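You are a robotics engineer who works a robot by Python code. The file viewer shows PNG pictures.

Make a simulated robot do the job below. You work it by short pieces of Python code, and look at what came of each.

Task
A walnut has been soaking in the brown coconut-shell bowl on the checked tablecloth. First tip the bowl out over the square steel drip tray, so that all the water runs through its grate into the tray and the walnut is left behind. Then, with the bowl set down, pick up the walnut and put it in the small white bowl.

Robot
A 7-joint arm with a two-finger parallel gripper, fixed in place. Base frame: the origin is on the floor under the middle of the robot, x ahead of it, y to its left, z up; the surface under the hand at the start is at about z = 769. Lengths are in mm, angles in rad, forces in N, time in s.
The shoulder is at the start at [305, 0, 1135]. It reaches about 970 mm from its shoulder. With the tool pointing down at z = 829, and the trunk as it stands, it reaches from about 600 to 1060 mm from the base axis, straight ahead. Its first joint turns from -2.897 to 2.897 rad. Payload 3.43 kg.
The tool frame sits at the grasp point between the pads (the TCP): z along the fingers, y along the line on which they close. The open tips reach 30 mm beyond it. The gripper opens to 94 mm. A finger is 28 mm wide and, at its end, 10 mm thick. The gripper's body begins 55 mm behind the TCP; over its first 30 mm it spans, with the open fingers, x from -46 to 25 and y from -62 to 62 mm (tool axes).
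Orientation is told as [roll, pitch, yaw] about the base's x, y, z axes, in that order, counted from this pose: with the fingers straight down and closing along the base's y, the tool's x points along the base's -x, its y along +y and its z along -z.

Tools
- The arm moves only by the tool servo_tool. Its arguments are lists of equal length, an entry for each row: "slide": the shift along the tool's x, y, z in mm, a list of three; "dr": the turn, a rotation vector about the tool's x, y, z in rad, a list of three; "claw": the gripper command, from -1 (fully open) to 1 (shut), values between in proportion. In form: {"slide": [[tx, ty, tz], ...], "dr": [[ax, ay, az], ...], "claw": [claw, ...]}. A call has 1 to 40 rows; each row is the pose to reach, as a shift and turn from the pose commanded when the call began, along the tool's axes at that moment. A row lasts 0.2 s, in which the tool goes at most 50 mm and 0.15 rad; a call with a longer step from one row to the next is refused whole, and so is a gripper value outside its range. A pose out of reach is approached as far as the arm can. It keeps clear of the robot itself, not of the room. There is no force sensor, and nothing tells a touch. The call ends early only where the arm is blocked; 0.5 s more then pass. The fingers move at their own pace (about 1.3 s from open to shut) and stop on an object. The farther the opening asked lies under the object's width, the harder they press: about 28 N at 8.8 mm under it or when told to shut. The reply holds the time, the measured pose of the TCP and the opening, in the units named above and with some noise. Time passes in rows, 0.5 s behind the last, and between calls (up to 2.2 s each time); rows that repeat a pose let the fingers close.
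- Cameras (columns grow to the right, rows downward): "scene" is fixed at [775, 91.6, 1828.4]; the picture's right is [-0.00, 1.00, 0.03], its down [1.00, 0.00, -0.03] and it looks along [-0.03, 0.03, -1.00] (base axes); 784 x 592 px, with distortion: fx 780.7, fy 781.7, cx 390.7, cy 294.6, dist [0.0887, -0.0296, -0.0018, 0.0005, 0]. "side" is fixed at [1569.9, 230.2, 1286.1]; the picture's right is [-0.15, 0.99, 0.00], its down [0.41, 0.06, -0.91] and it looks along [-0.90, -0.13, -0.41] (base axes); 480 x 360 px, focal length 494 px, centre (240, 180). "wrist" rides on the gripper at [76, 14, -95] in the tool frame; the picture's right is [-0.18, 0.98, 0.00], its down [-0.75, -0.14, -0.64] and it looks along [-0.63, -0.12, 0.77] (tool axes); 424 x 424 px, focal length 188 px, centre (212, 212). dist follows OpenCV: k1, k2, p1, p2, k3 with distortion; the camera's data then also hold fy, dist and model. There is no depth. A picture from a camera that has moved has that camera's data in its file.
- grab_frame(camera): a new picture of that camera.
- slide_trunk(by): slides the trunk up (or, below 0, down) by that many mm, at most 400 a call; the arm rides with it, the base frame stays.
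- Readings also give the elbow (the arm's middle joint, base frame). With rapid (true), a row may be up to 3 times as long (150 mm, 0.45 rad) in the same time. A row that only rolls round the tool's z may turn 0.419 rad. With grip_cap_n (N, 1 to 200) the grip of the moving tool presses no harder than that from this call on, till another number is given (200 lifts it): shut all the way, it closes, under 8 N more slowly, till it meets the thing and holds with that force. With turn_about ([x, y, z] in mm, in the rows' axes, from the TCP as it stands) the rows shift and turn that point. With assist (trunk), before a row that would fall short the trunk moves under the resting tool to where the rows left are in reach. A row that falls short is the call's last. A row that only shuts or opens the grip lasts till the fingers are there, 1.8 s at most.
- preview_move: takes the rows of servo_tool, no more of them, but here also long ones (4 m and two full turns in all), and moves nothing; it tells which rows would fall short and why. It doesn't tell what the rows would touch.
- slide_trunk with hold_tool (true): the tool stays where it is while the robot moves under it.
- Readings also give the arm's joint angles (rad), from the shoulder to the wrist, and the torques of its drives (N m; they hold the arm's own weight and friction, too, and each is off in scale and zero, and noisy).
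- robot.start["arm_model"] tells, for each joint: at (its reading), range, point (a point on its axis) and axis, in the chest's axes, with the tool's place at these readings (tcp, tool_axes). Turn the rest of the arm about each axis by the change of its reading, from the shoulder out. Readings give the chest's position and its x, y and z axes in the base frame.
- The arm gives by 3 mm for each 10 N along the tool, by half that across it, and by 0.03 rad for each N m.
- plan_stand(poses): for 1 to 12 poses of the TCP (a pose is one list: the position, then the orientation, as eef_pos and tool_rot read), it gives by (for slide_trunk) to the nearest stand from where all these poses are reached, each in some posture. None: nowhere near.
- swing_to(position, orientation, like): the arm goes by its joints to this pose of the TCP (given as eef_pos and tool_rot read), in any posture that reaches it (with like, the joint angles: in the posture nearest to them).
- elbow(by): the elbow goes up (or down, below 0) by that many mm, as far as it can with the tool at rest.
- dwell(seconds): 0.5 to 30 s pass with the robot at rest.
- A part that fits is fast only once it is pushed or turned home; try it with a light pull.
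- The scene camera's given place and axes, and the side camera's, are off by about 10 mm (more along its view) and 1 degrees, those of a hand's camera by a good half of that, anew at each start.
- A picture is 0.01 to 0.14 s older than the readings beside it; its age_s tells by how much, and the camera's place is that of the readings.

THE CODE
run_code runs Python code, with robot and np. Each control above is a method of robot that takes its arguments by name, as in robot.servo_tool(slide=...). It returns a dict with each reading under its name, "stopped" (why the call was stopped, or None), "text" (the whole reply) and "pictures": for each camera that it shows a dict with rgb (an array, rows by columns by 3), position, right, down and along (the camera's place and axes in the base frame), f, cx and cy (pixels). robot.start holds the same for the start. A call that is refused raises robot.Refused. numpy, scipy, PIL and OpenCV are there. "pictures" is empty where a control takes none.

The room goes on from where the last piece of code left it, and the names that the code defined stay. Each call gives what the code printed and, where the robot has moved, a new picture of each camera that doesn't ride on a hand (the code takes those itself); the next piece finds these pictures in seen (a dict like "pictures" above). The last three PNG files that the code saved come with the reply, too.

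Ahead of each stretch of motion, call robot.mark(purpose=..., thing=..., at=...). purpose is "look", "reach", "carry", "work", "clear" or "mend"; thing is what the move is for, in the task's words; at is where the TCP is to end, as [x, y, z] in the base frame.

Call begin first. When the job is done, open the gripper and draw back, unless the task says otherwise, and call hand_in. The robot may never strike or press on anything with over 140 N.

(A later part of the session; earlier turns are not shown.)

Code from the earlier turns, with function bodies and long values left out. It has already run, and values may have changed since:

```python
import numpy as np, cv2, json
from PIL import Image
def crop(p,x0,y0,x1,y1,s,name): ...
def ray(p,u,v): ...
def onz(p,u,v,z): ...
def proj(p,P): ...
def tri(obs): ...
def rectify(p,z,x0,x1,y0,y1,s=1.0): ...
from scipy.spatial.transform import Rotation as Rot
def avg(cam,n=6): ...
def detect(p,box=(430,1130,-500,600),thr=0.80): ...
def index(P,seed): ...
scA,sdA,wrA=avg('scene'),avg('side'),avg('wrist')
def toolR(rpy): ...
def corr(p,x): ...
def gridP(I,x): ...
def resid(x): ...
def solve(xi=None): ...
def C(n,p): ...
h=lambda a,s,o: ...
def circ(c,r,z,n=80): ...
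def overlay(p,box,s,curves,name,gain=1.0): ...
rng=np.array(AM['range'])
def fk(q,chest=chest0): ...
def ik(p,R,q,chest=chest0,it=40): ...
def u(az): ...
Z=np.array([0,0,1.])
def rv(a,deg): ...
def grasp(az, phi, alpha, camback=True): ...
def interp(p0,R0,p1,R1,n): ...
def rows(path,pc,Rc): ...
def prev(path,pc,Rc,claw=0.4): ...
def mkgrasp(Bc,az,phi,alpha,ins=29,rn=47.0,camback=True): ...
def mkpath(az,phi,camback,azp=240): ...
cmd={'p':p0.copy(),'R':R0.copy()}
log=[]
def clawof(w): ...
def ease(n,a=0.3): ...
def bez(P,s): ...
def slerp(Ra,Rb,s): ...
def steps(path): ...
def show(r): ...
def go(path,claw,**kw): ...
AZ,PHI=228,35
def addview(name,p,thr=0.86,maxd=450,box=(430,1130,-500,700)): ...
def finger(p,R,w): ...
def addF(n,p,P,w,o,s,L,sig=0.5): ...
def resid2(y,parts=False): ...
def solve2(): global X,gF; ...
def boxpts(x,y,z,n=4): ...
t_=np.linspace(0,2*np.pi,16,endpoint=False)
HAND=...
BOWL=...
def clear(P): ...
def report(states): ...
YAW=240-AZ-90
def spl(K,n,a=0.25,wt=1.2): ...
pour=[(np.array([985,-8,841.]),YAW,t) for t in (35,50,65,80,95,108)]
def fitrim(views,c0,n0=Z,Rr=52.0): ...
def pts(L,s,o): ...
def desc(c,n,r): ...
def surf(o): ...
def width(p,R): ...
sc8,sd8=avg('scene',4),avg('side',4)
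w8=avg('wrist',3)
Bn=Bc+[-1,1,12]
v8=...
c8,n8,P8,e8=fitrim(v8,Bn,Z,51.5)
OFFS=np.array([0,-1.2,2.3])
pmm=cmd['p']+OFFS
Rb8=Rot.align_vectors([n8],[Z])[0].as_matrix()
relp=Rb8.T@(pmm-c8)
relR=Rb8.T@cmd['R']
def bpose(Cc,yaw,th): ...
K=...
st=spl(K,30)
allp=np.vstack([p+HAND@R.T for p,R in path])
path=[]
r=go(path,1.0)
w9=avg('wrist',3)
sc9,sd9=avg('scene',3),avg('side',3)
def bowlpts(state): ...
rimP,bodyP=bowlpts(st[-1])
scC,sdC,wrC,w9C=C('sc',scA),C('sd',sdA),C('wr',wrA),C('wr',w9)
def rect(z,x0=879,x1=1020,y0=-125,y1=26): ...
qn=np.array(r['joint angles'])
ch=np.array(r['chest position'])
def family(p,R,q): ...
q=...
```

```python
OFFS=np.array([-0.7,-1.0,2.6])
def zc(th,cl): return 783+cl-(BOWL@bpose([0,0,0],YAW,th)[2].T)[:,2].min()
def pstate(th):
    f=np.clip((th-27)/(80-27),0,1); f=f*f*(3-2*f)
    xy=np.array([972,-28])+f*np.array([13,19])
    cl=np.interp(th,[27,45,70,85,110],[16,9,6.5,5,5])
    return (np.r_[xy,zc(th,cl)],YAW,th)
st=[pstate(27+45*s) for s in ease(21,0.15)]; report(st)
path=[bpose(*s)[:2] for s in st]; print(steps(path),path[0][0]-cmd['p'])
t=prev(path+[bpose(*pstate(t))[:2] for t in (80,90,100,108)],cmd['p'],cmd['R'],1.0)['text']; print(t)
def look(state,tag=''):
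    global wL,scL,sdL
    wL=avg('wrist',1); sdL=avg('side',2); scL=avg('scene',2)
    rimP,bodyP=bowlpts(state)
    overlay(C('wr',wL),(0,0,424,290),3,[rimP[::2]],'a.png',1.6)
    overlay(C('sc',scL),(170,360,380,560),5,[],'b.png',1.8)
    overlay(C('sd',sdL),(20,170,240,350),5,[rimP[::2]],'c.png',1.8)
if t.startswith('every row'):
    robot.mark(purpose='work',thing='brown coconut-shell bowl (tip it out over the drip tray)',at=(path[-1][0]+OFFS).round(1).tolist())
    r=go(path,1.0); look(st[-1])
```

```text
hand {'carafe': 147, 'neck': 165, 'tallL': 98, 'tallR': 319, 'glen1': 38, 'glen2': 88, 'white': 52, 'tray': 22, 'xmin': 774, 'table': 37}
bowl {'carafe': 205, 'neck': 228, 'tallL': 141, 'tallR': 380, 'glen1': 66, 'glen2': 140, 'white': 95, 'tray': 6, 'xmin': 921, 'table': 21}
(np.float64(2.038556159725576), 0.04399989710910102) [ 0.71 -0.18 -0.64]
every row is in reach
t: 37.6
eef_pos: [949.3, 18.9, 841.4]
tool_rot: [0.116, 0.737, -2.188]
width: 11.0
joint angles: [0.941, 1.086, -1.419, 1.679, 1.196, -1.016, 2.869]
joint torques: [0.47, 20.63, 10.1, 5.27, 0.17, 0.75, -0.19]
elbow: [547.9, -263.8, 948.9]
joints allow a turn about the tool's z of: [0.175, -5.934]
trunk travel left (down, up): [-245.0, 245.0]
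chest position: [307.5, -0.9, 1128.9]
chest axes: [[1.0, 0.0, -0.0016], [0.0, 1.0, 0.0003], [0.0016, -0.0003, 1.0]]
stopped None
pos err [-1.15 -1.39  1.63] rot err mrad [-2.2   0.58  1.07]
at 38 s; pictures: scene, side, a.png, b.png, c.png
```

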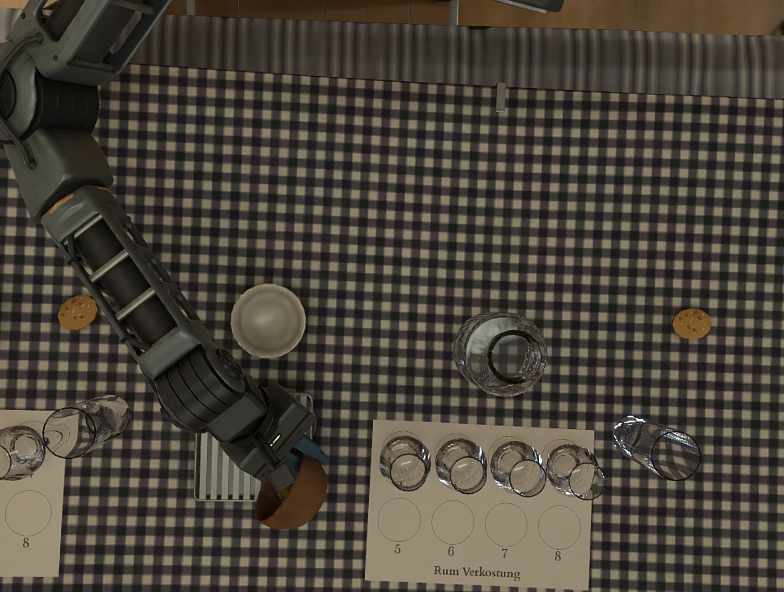

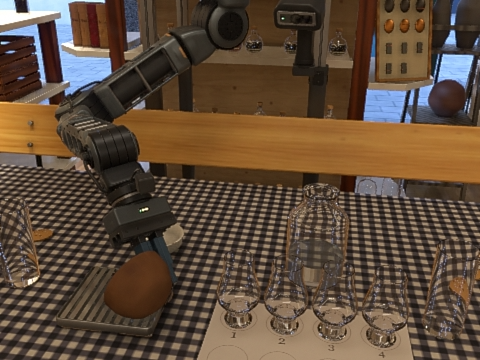

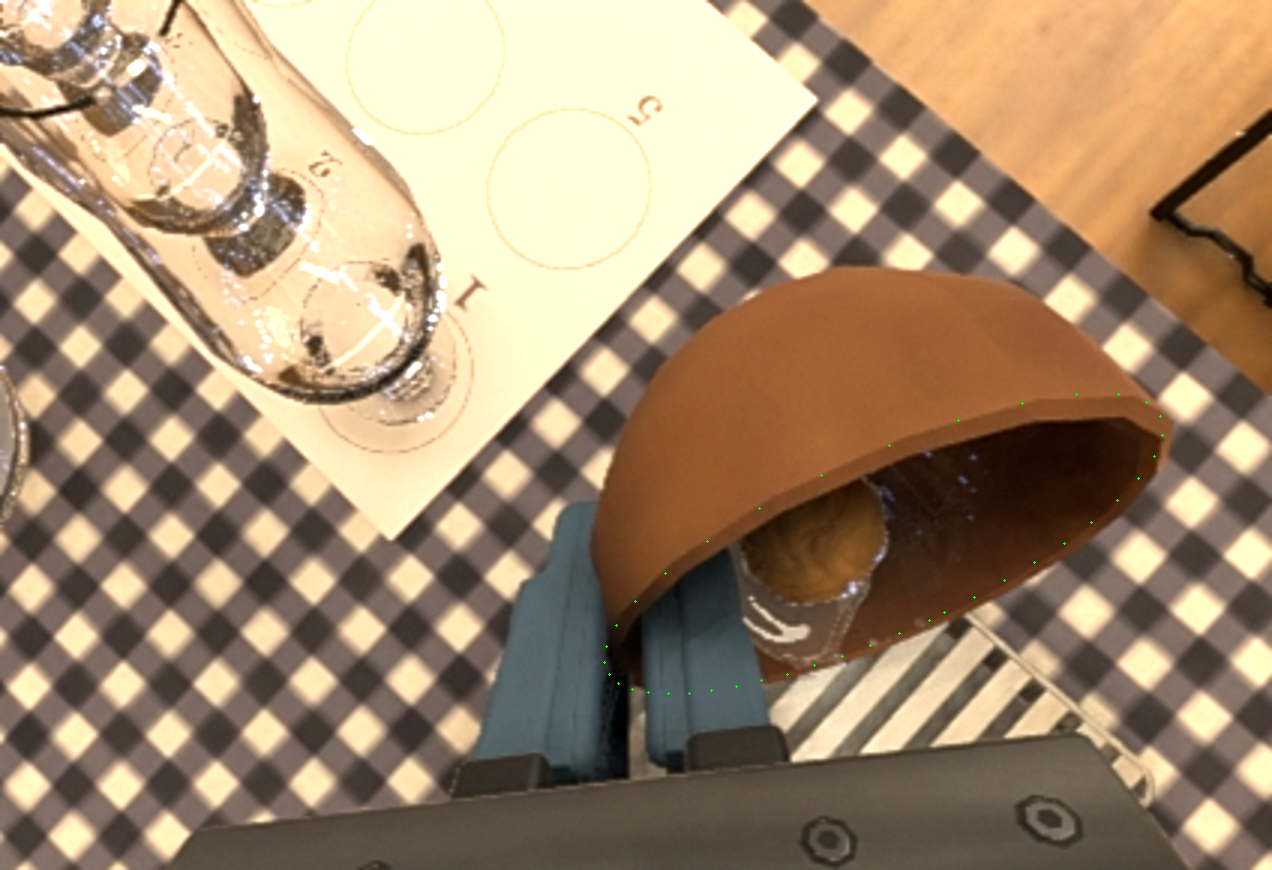

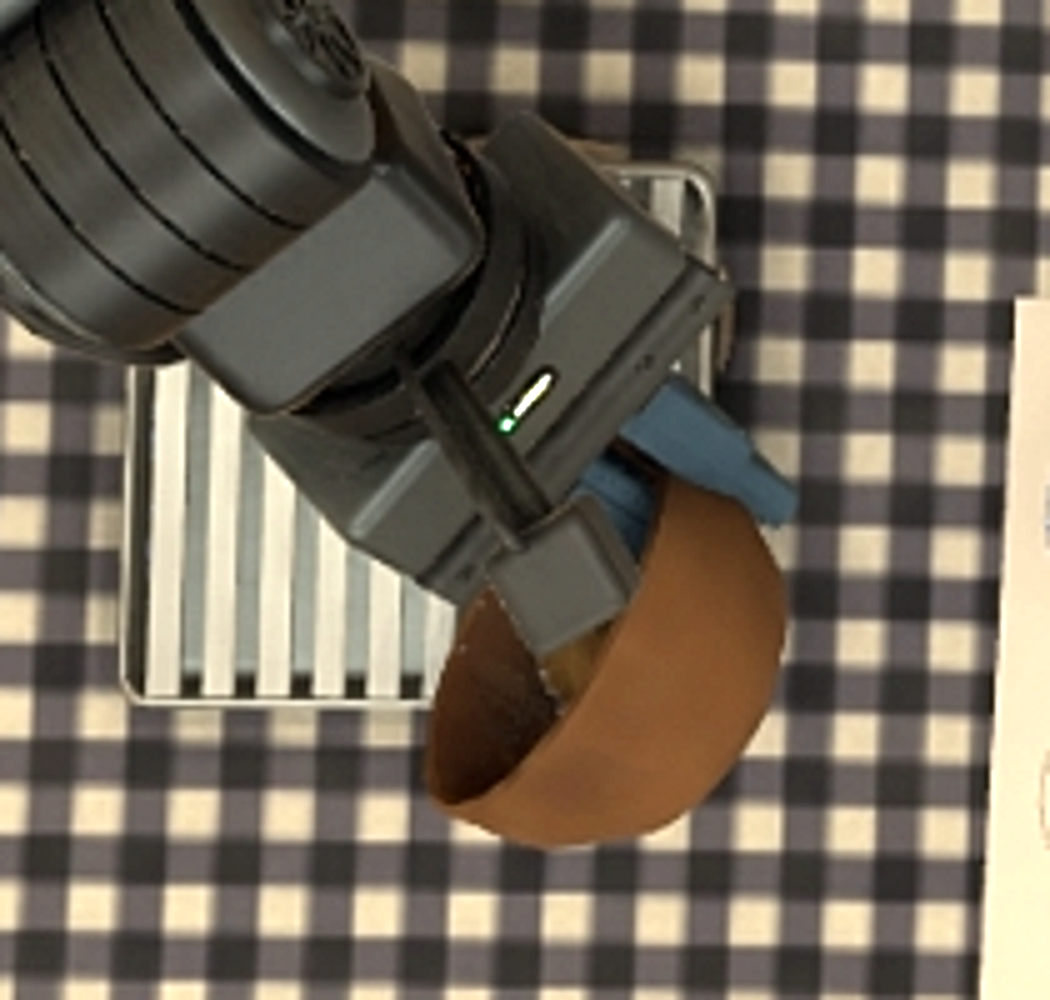

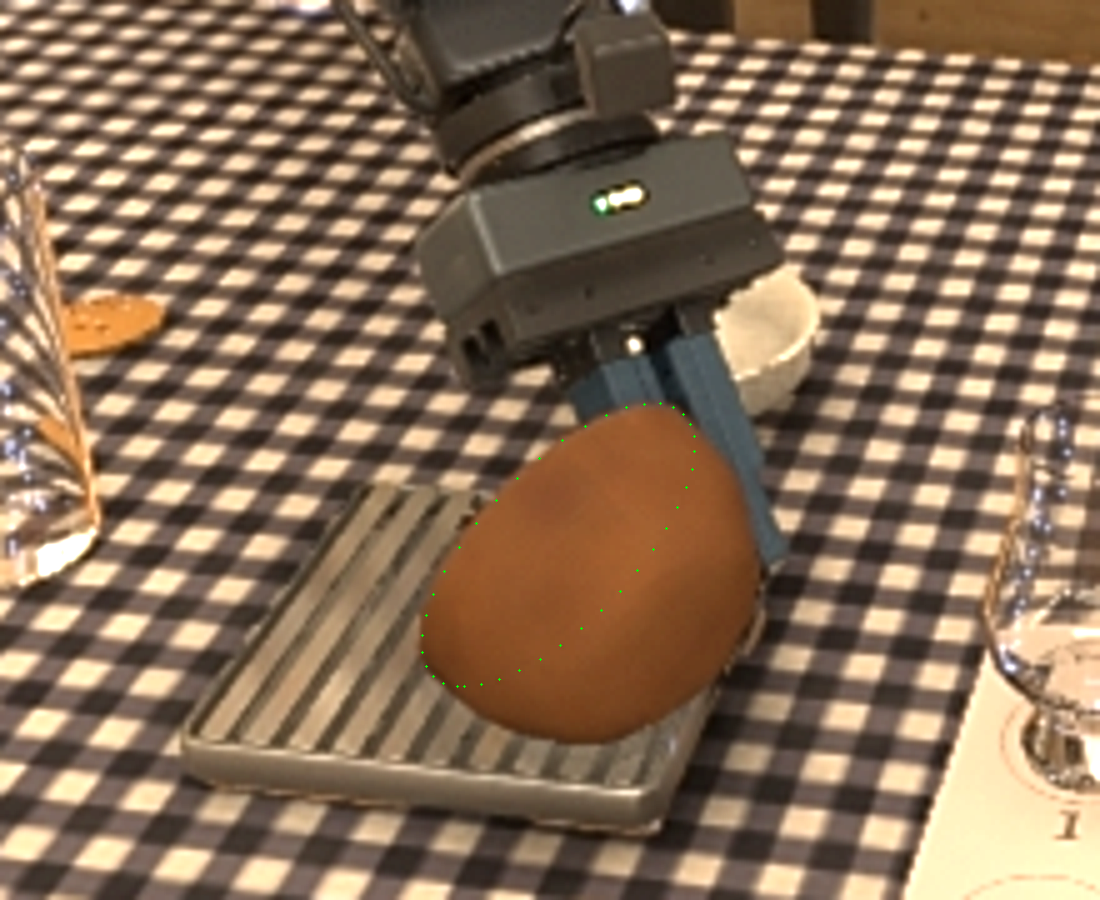

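```python
scM,sdM,wM=avg('scene',6),avg('side',6),avg('wrist',3)
def pair(ps,box,s,name,gain=2.0,vert=False):
    x0,y0,x1,y1=box
    ims=[np.clip(np.array(Image.fromarray(p['rgb'][y0:y1,x0:x1]).resize(((x1-x0)*s,(y1-y0)*s),Image.BICUBIC)).astype(float)*gain,0,255).astype(np.uint8) for p in ps]
    Image.fromarray(np.vstack(ims) if vert else np.hstack(ims)).save(name)
pair([scA,scM],(180,375,335,520),5,'a.png')
pair([sdA,sdM],(45,260,185,345),8,'b.png',vert=True)
overlay(wM,(200,130,400,280),6,[],'c.png',1.5)
```

```text
at 41 s; pictures: a.png, b.png, c.png
```

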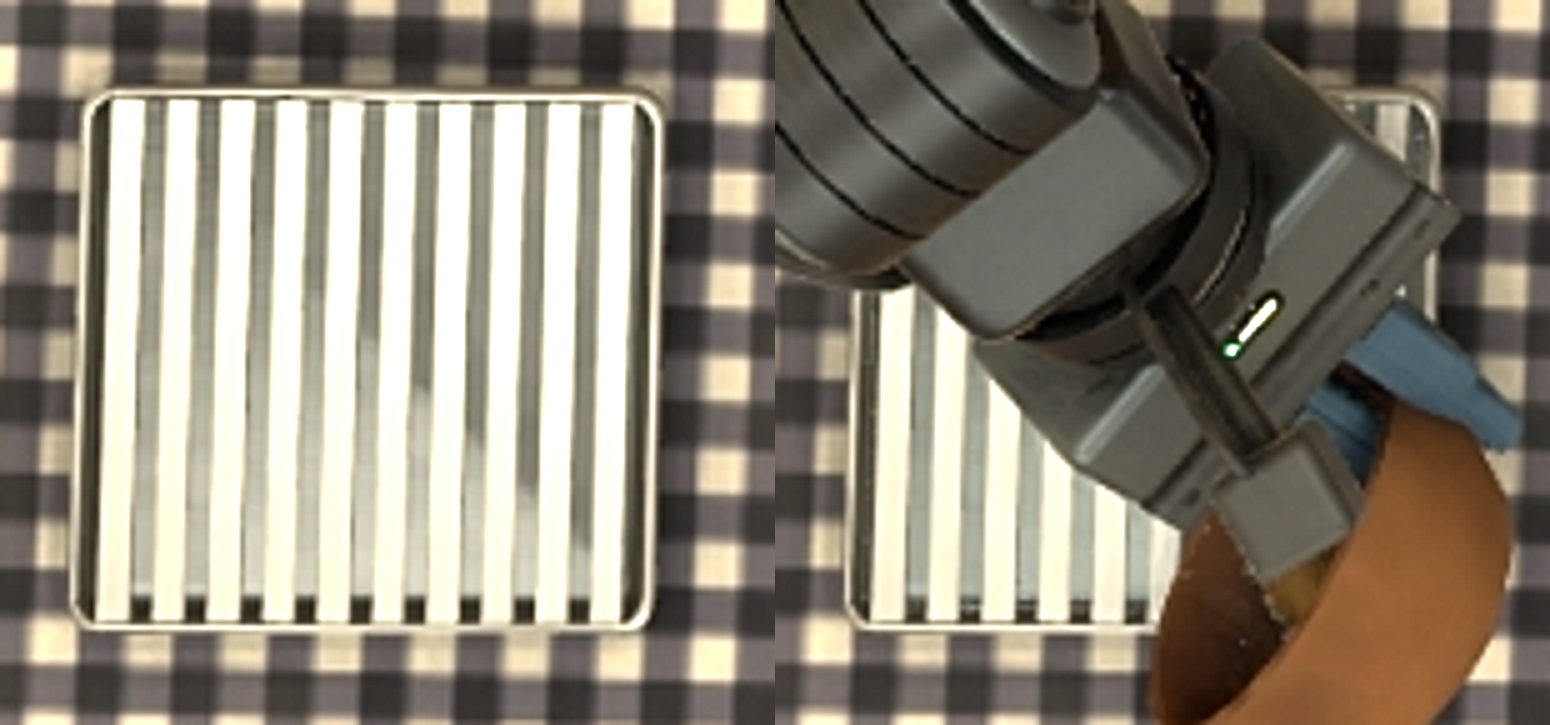

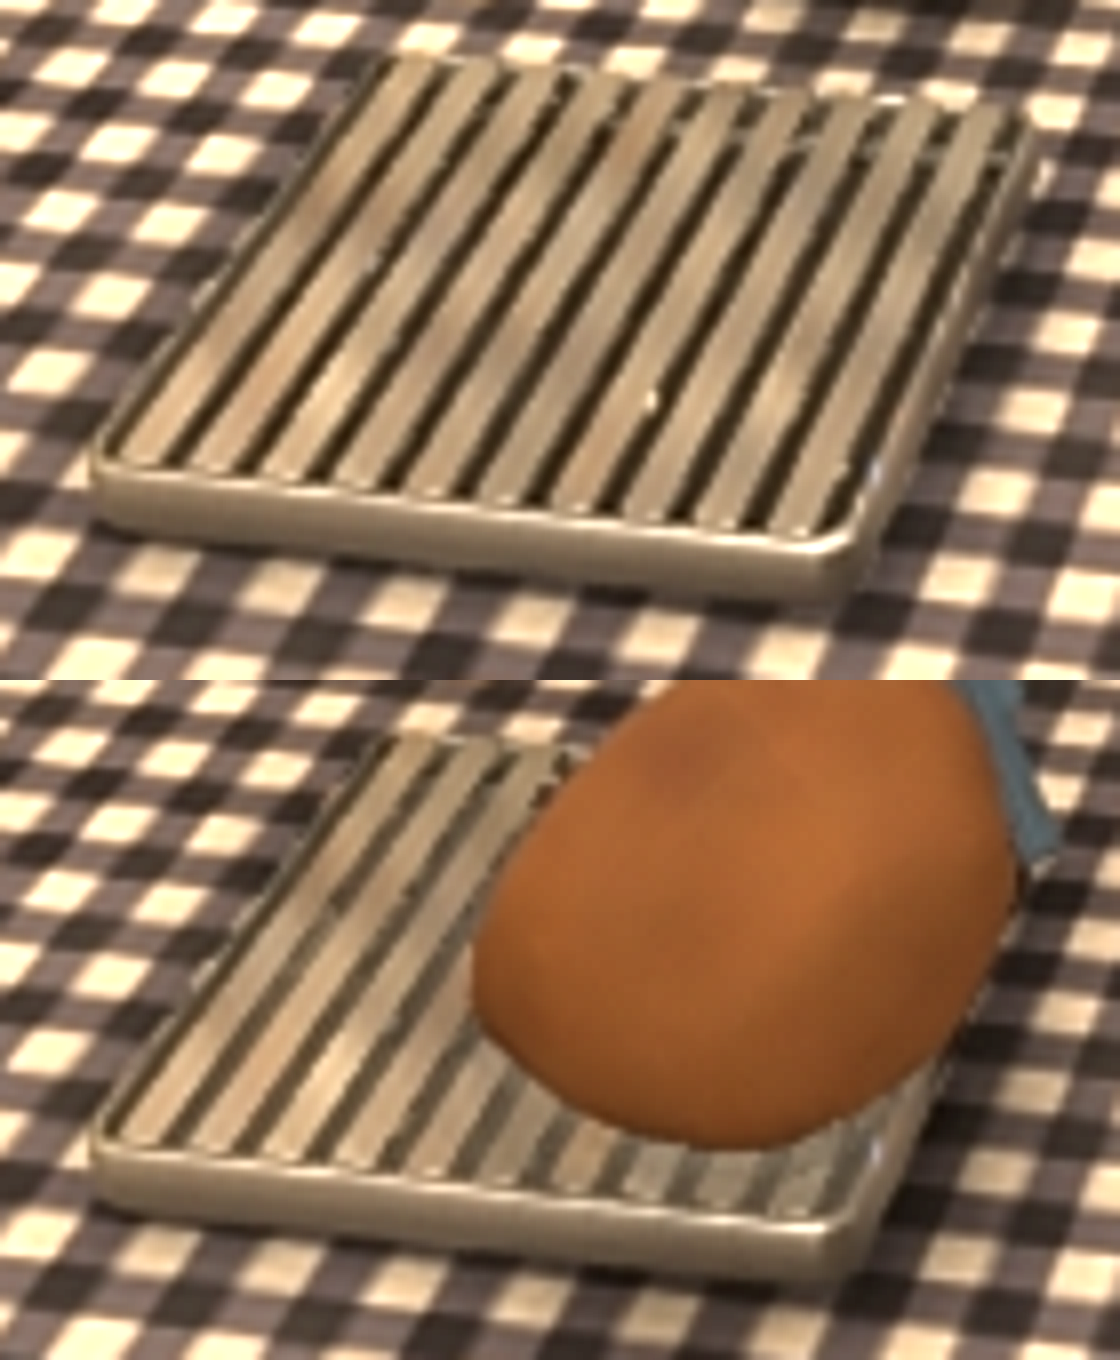

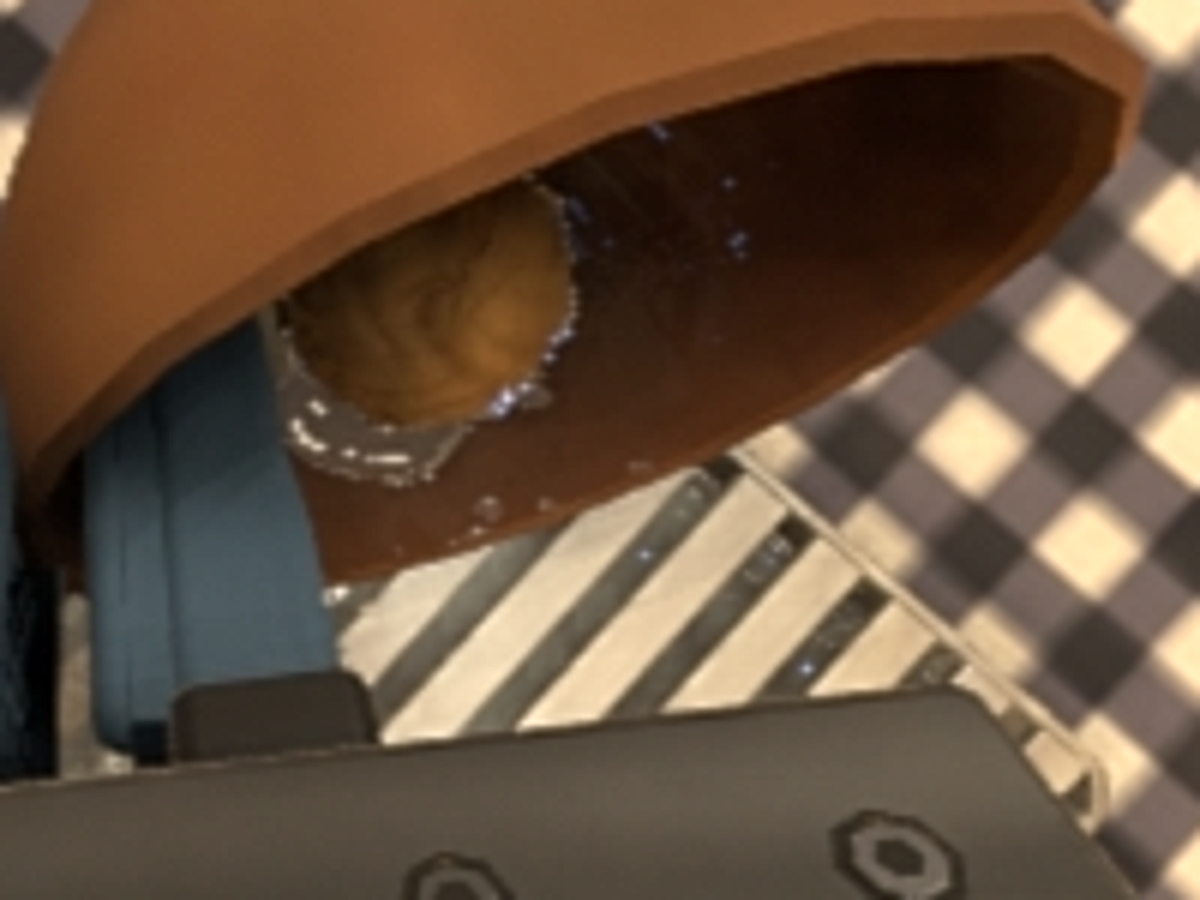

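```python
def fitball(p,px,rad=None):
    D=np.array([ray(p,*q)[1] for q in px]); a=np.linalg.lstsq(D,np.ones(len(D)),rcond=None)[0]
    ca=1/np.linalg.norm(a); return a*ca,np.sqrt(1-ca*ca)
wc=C('wr',wM)
d_,s_=fitball(wc,pts([(278,305),(305,375),(360,418),(430,428),(500,405),(550,345),(573,280),(560,210),(530,180)],6,(200,130)))
Rb=bpose(*st[-1])[2]
for rad in (17,18,19):
    Wp=wc['position']+d_*rad/s_; q=Rb.T@(Wp-st[-1][0]); q=rv(Z,-(AZ+90))@q; print(rad,Wp,'in bowl (toward lip, side, up)',q)
qn=np.array(r['joint angles']); ch=np.array(r['chest position'])
for lift in (0,1):
    p,R,_=bpose(*pstate(72)); q,o=family(p+OFFS,R,qn)
    if lift: q=o[0][1]
    print('start',fk(q,ch)[2][3].round())
    for t in range(74,109,2):
        p,R,_=bpose(*pstate(t)); q,e=ik(p+OFFS,R,q,ch)
        if t in (80,86,90,96,100,108): print('  ',t,fk(q,ch)[2][3].round(),q)
```

```text
17 [995.66   3.36 820.78] in bowl (toward lip, side, up) [ 15.31   3.16 -23.32]
18 [998.37   2.94 812.71] in bowl (toward lip, side, up) [ 22.67   5.72 -26.76]
19 [1001.08    2.52  804.65] in bowl (toward lip, side, up) [ 30.03   8.27 -30.19]
start [ 548. -267.  946.]
   80 [ 530. -266.  923.] [ 0.98  1.02 -1.41  1.68  1.24 -0.91  2.79]
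   86 [ 516. -263.  905.] [ 1.01  0.96 -1.4   1.68  1.29 -0.83  2.71]
   90 [ 508. -259.  893.] [ 1.03  0.92 -1.39  1.67  1.33 -0.79  2.65]
   96 [ 495. -251.  875.] [ 1.05  0.87 -1.36  1.66  1.42 -0.74  2.54]
   100 [ 488. -244.  863.] [ 1.05  0.82 -1.35  1.64  1.48 -0.71  2.45]
   108 [ 475. -224.  838.] [ 1.06  0.73 -1.29  1.61  1.64 -0.68  2.26]
start [ 573. -296. 1061.]
   80 [ 564. -304. 1062.] [ 0.96  1.43 -1.83  1.68  1.49 -0.46  2.94]
   86 [ 551. -309. 1040.] [ 1.    1.37 -1.81  1.68  1.57 -0.38  2.83]
   90 [ 541. -310. 1019.] [ 1.02  1.31 -1.79  1.67  1.63 -0.36  2.72]
   96 [ 524. -307.  980.] [ 1.06  1.2  -1.72  1.66  1.73 -0.36  2.54]
   100 [ 511. -299.  950.] [ 1.08  1.12 -1.67  1.64  1.79 -0.38  2.41]
   108 [ 489. -273.  894.] [ 1.1   0.94 -1.55  1.61  1.91 -0.45  2.17]
at 41 s; pictures: none, as the robot has not moved
```

```python
robot.mark(purpose='work',thing='brown coconut-shell bowl (tip it out over the drip tray)',at=(bpose(*pstate(92))[0]+OFFS).round(1).tolist())
r=robot.elbow(by=75); show(r)
OFFS=np.array([-0.9,-1.2,2.0])
if r['elbow'][2]>995 and np.linalg.norm(np.array(r['eef_pos'])-cmd['p']-OFFS)<3:
    st=[pstate(72+20*s) for s in ease(18,0.15)]; report(st)
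    path=[bpose(*s)[:2] for s in st]
    t=prev(path,cmd['p'],cmd['R'],1.0)['text']; print(t)
    if t.startswith('every row'):
        r=go(path,1.0); look(st[-1])
```

```text
t: 42.4
eef_pos: [949.6, 18.4, 841.7]
tool_rot: [0.116, 0.737, -2.188]
width: 11.0
joint angles: [0.948, 1.321, -1.663, 1.677, 1.34, -0.764, 2.969]
joint torques: [-0.16, 20.22, 10.34, 2.7, 0.01, 0.7, -0.16]
elbow: [563.2, -293.4, 1025.4]
trunk travel left (down, up): [-245.0, 245.0]
chest position: [307.1, 0.1, 1128.8]
chest axes: [[1.0, 0.0001, -0.0016], [-0.0001, 1.0, 0.0003], [0.0016, -0.0003, 1.0]]
stopped None
pos err [-0.85 -1.89  1.93] rot err mrad [-2.2   0.58  1.07]
hand {'carafe': 165, 'neck': 188, 'tallL': 59, 'tallR': 362, 'glen1': 49, 'glen2': 124, 'white': 23, 'tray': 26, 'xmin': 751, 'table': 39}
bowl {'carafe': 204, 'neck': 227, 'tallL': 190, 'tallR': 378, 'glen1': 65, 'glen2': 138, 'white': 112, 'tray': 5, 'xmin': 939, 'table': 20}
every row is in reach
t: 46.1
eef_pos: [951.2, 19.2, 842.7]
tool_rot: [0.043, 1.086, -2.244]
width: 10.9
joint angles: [1.052, 1.112, -1.599, 1.667, 1.51, -0.546, 2.663]
joint torques: [0.58, 19.63, 10.41, 4.9, 0.3, 0.94, -0.24]
elbow: [517.5, -296.6, 951.9]
joints allow a turn about the tool's z of: [0.349, -5.585]
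trunk travel left (down, up): [-245.0, 245.0]
chest position: [307.1, -0.0, 1129.3]
chest axes: [[1.0, 0.0, -0.0016], [0.0, 1.0, 0.0004], [0.0016, -0.0004, 1.0]]
stopped None
pos err [-0.03 -2.07  2.13] rot err mrad [0.79 0.55 3.72]
at 46 s; pictures: scene, side, a.png, b.png, c.png
```

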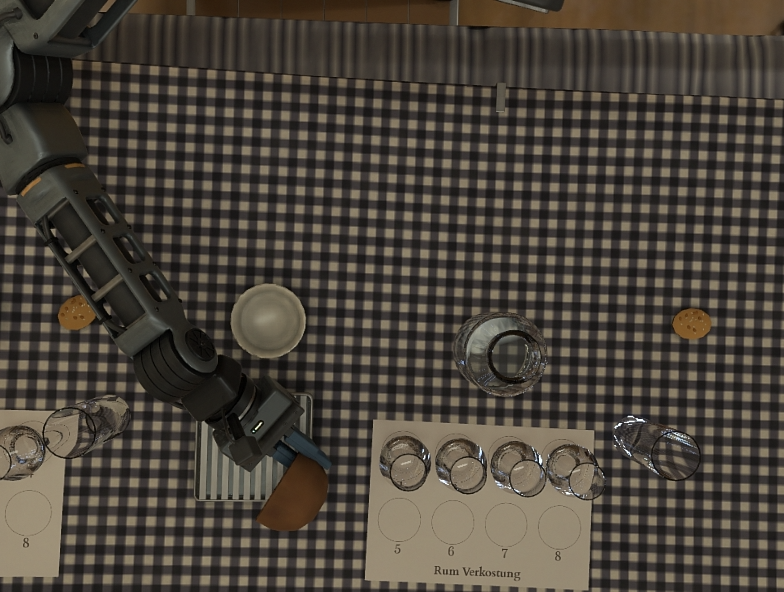

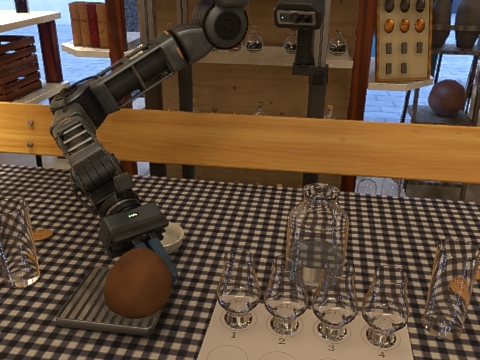

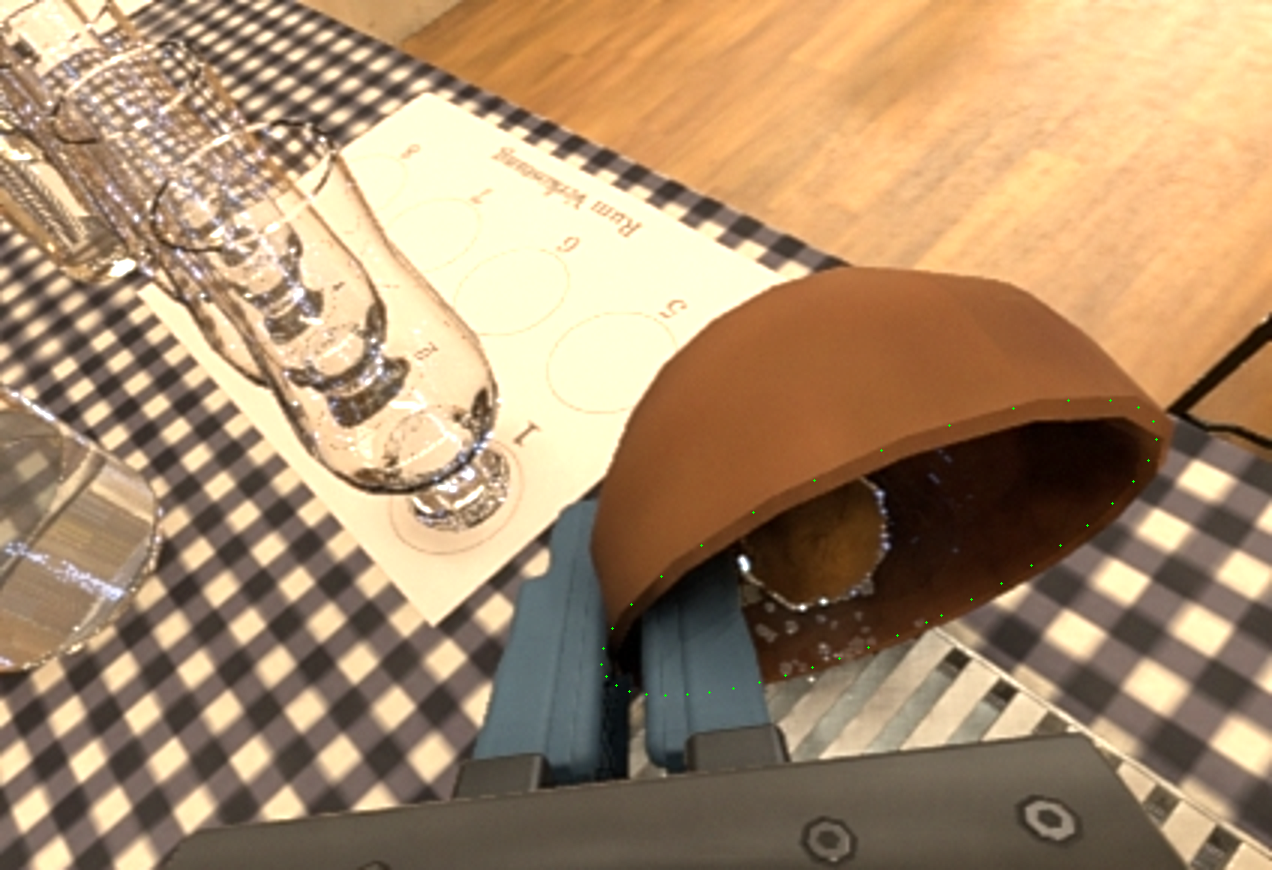

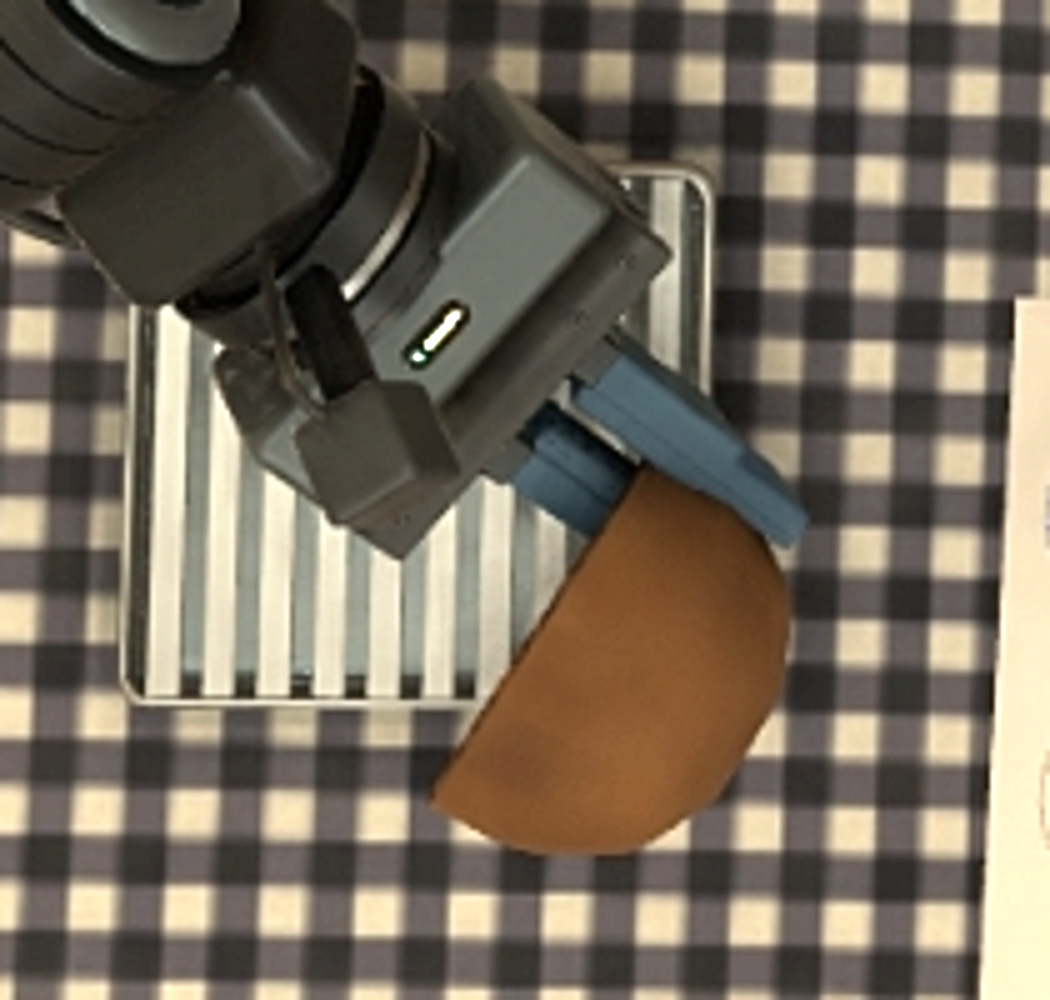

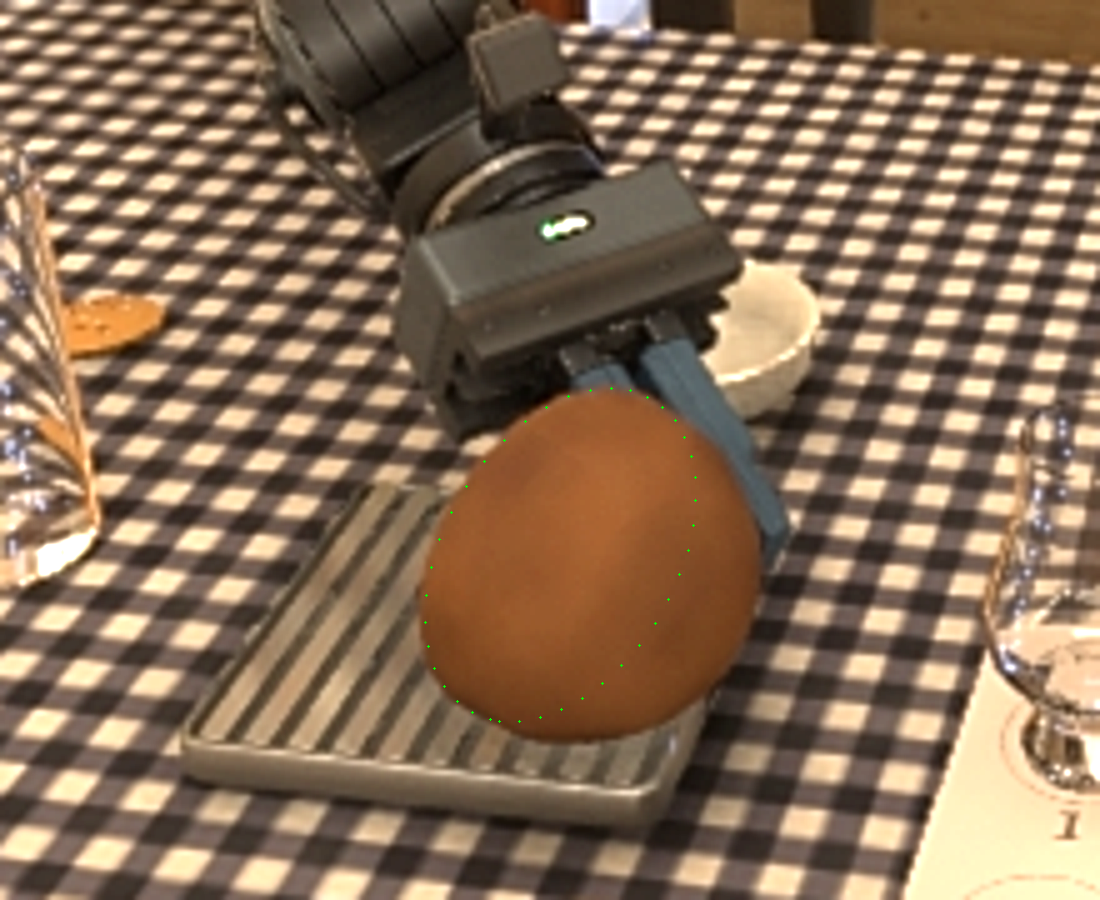

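```python
sph=np.array([[np.cos(a)*np.cos(b),np.sin(a)*np.cos(b),np.sin(b)] for a in t_ for b in np.linspace(-1.4,1.4,9)])
HAND=np.vstack([boxpts((-14,14),(-24,24),(-55,30)),boxpts((-25,25),(-56,56),(-85,-55),5),boxpts((-48,0),(-26,26),(-105,-55)),boxpts((-32,38),(-56,56),(-115,-85),5),boxpts((60,110),(-8,38),(-128,-82)),
   np.array([[48*np.cos(t),48*np.sin(t),z] for t in t_ for z in (-120,-140,-160)]),np.array([0,0,-205])+66*sph])
def bpose(Cc,yaw,th,psi=0):
    Rb=rv(np.cross(Z,u(AZ+90+yaw)),th+1e-9)@rv(Z,yaw+psi+1e-9); return np.array(Cc)+Rb@relp-OFFS,Rb@relR,Rb
p,R,_=bpose(*pstate(92))
overlay(C('sd',sdL),(20,130,240,350),5,[p+OFFS+HAND@R.T],'c.png',1.8)
overlay(C('sc',scL),(100,280,380,560),4,[p+OFFS+HAND@R.T],'b.png',1.8)
qn=np.array(r['joint angles']); ch=np.array(r['chest position'])
for th in (104,112,120):
  for az,psi in [(240,0),(245,0),(250,0),(240,-10),(235,-20),(228,-30)]:
    s=(np.array([985,-9,zc(th,5)]),az-AZ-90,th,psi); p1,R1,_=bpose(*s); o=clear(p1+OFFS+HAND@R1.T)
    q=qn.copy()
    for pp,RR in interp(p,R,p1,R1,8): q,e=ik(pp+OFFS,RR,q,ch)
    print(th,az,psi,{k:round(o[k]) for k in('white','tallL','tray','table','glen1')},'elbow',fk(q,ch)[2][3].round(),q[4:])
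```

```text
104 240 0 {'white': 32, 'tallL': 46, 'tray': 28, 'table': 43, 'glen1': 51} elbow [ 491. -270.  893.] [ 1.73 -0.52  2.33]
104 245 0 {'white': 36, 'tallL': 27, 'tray': 28, 'table': 43, 'glen1': 55} elbow [ 494. -264.  889.] [ 1.85 -0.64  2.18]
104 250 0 {'white': 37, 'tallL': 9, 'tray': 28, 'table': 43, 'glen1': 59} elbow [ 501. -260.  890.] [ 1.94 -0.75  2.06]
104 240 -10 {'white': 45, 'tallL': 26, 'tray': 34, 'table': 49, 'glen1': 54} elbow [ 501. -270.  902.] [ 1.84 -0.63  2.39]
104 235 -20 {'white': 56, 'tallL': 24, 'tray': 39, 'table': 54, 'glen1': 54} elbow [ 507. -272.  910.] [ 1.86 -0.64  2.58]
104 228 -30 {'white': 67, 'tallL': 25, 'tray': 45, 'table': 60, 'glen1': 54} elbow [ 509. -274.  914.] [ 1.85 -0.6   2.79]
112 240 0 {'white': 24, 'tallL': 43, 'tray': 17, 'table': 32, 'glen1': 53} elbow [ 475. -241.  854.] [ 1.87 -0.56  2.1 ]
112 245 0 {'white': 24, 'tallL': 25, 'tray': 17, 'table': 32, 'glen1': 56} elbow [ 482. -238.  856.] [ 1.97 -0.68  1.99]
112 250 0 {'white': 26, 'tallL': 6, 'tray': 17, 'table': 32, 'glen1': 61} elbow [ 491. -237.  861.] [ 2.05 -0.79  1.91]
112 240 -10 {'white': 33, 'tallL': 24, 'tray': 23, 'table': 38, 'glen1': 57} elbow [ 487. -246.  866.] [ 1.96 -0.66  2.2 ]
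112 235 -20 {'white': 42, 'tallL': 20, 'tray': 28, 'table': 43, 'glen1': 57} elbow [ 492. -251.  874.] [ 1.98 -0.66  2.37]
112 228 -30 {'white': 51, 'tallL': 23, 'tray': 34, 'table': 49, 'glen1': 56} elbow [ 493. -254.  878.] [ 1.97 -0.62  2.56]
120 240 0 {'white': 7, 'tallL': 42, 'tray': 7, 'table': 6, 'glen1': 54} elbow [ 465. -207.  822.] [ 2.02 -0.62  1.88]
120 245 0 {'white': 9, 'tallL': 25, 'tray': 7, 'table': 6, 'glen1': 58} elbow [ 474. -210.  829.] [ 2.09 -0.74  1.82]
120 250 0 {'white': 11, 'tallL': 5, 'tray': 7, 'table': 6, 'glen1': 63} elbow [ 486. -213.  838.] [ 2.16 -0.85  1.77]
120 240 -10 {'white': 25, 'tallL': 23, 'tray': 12, 'table': 18, 'glen1': 58} elbow [ 477. -219.  837.] [ 2.09 -0.72  2.01]
120 235 -20 {'white': 28, 'tallL': 19, 'tray': 17, 'table': 25, 'glen1': 59} elbow [ 481. -225.  844.] [ 2.1  -0.71  2.17]
120 228 -30 {'white': 33, 'tallL': 23, 'tray': 21, 'table': 29, 'glen1': 59} elbow [ 480. -227.  845.] [ 2.1  -0.67  2.34]
at 46 s; pictures: c.png, b.png
```

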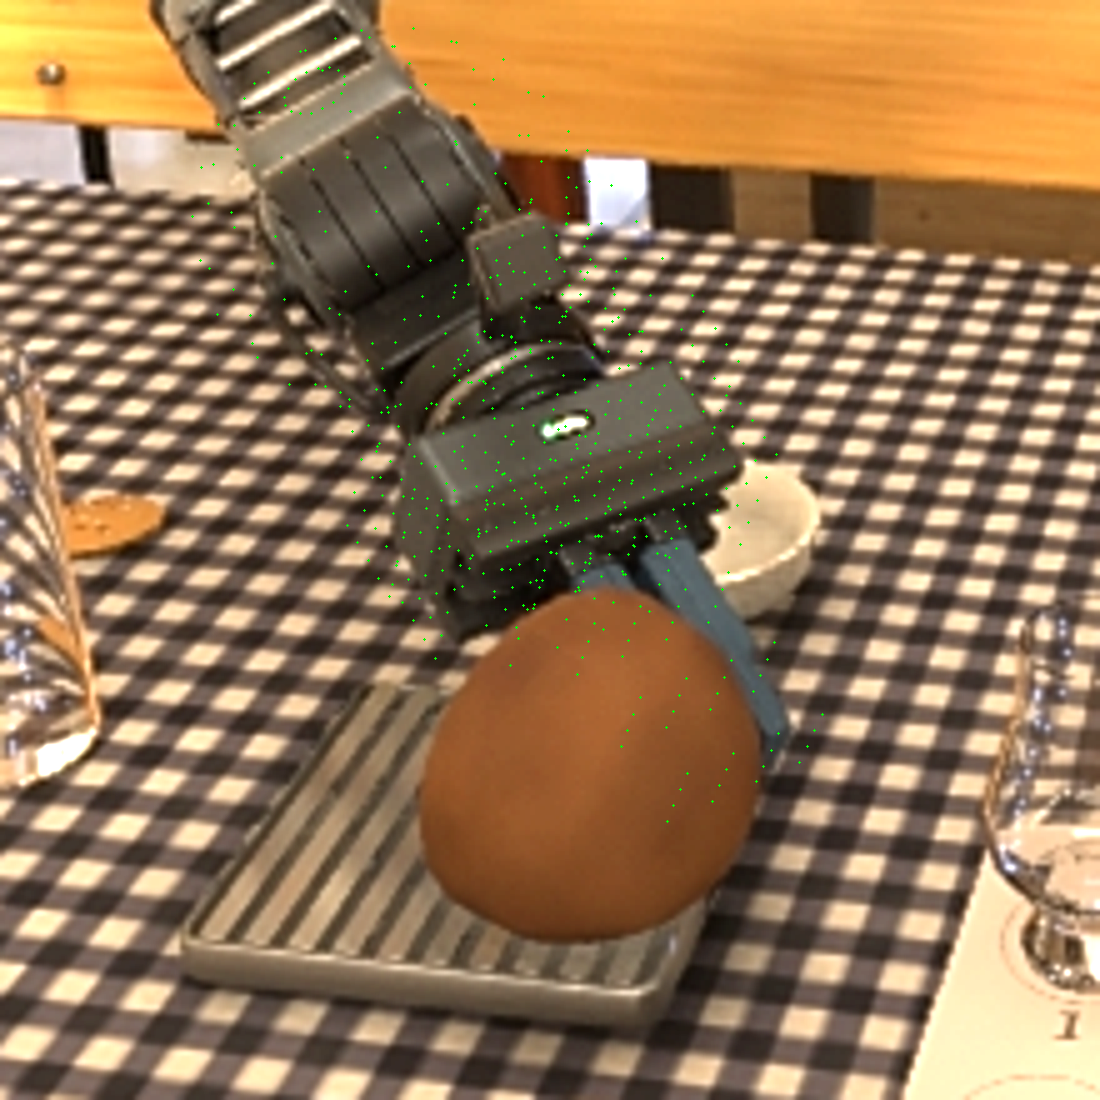

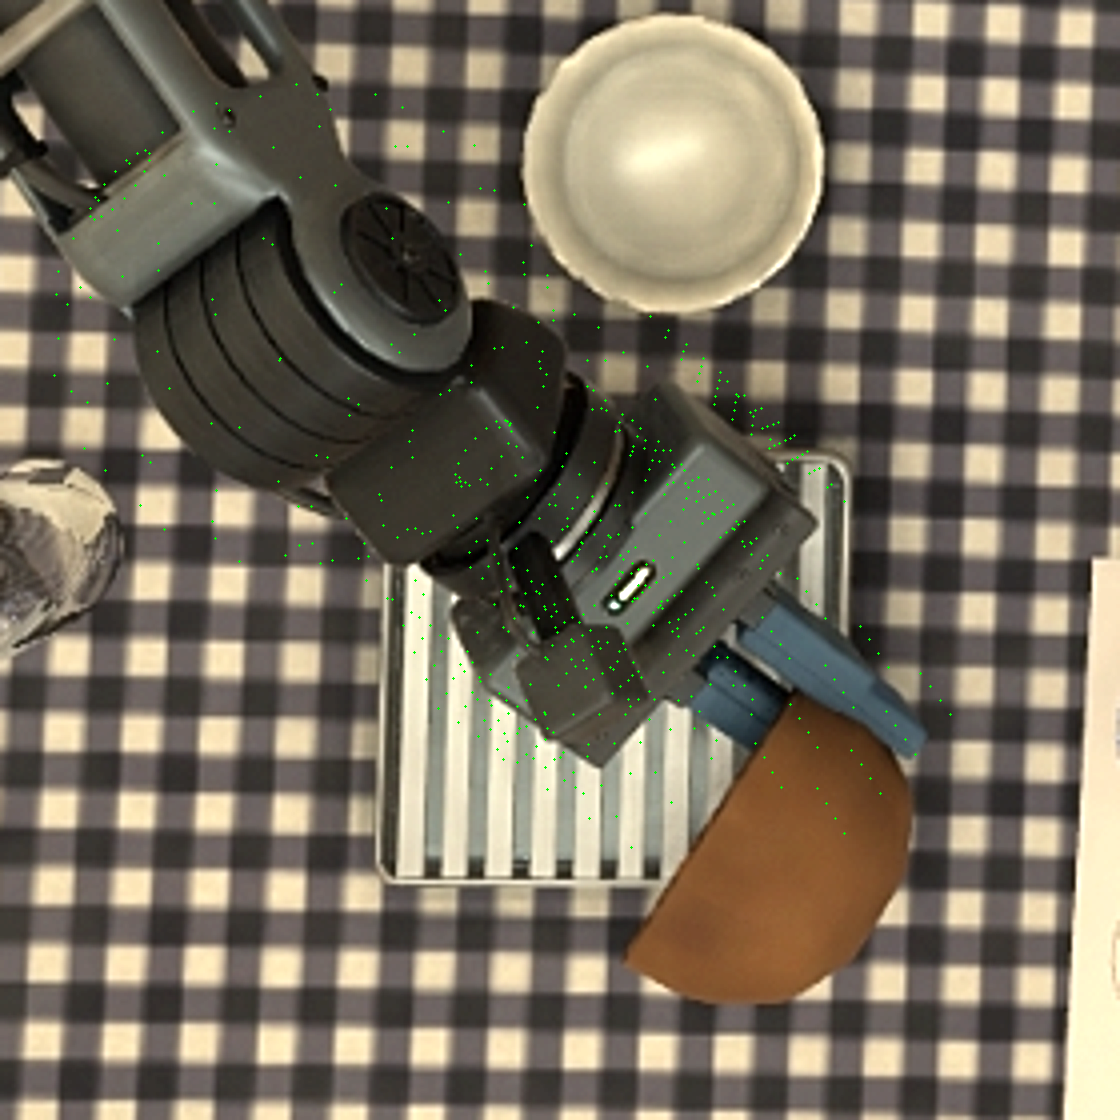

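```python
def pst(th):
    s=pstate(th); c=s[0].copy(); c[2]-=np.interp(th,[92,98],[0,1.0]); return (c,s[1],s[2])
st=[pst(92+11*s) for s in ease(14,0.15)]; report(st)
path=[bpose(*s)[:2] for s in st]
t=prev(path,cmd['p'],cmd['R'],1.0)['text']; print(t)
robot.mark(purpose='work',thing='brown coconut-shell bowl (tip it out over the drip tray)',at=(path[-1][0]+OFFS).round(1).tolist())
if t.startswith('every row'):
    r=go(path,1.0); look(st[-1])
```

```text
hand {'carafe': 181, 'neck': 204, 'tallL': 46, 'tallR': 362, 'glen1': 49, 'glen2': 124, 'white': 31, 'tray': 26, 'xmin': 757, 'table': 41}
bowl {'carafe': 204, 'neck': 227, 'tallL': 195, 'tallR': 378, 'glen1': 65, 'glen2': 138, 'white': 117, 'tray': 4, 'xmin': 940, 'table': 19}
every row is in reach
t: 49.4
eef_pos: [949.9, 19.2, 843.5]
tool_rot: [-0.052, 1.277, -2.335]
width: 10.9
joint angles: [1.089, 0.96, -1.527, 1.634, 1.712, -0.506, 2.365]
joint torques: [0.73, 18.82, 8.96, 6.43, 0.38, 0.72, -0.15]
elbow: [492.8, -275.5, 900.4]
joints allow a turn about the tool's z of: [1.396, -5.236]
trunk travel left (down, up): [-245.0, 245.0]
chest position: [307.1, -0.0, 1129.2]
chest axes: [[1.0, 0.0, -0.0016], [0.0, 1.0, 0.0003], [0.0016, -0.0003, 1.0]]
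stopped None
pos err [-1.   -1.51  3.78] rot err mrad [ 1.66 -2.31  1.  ]
at 49 s; pictures: scene, side, a.png, b.png, c.png
```

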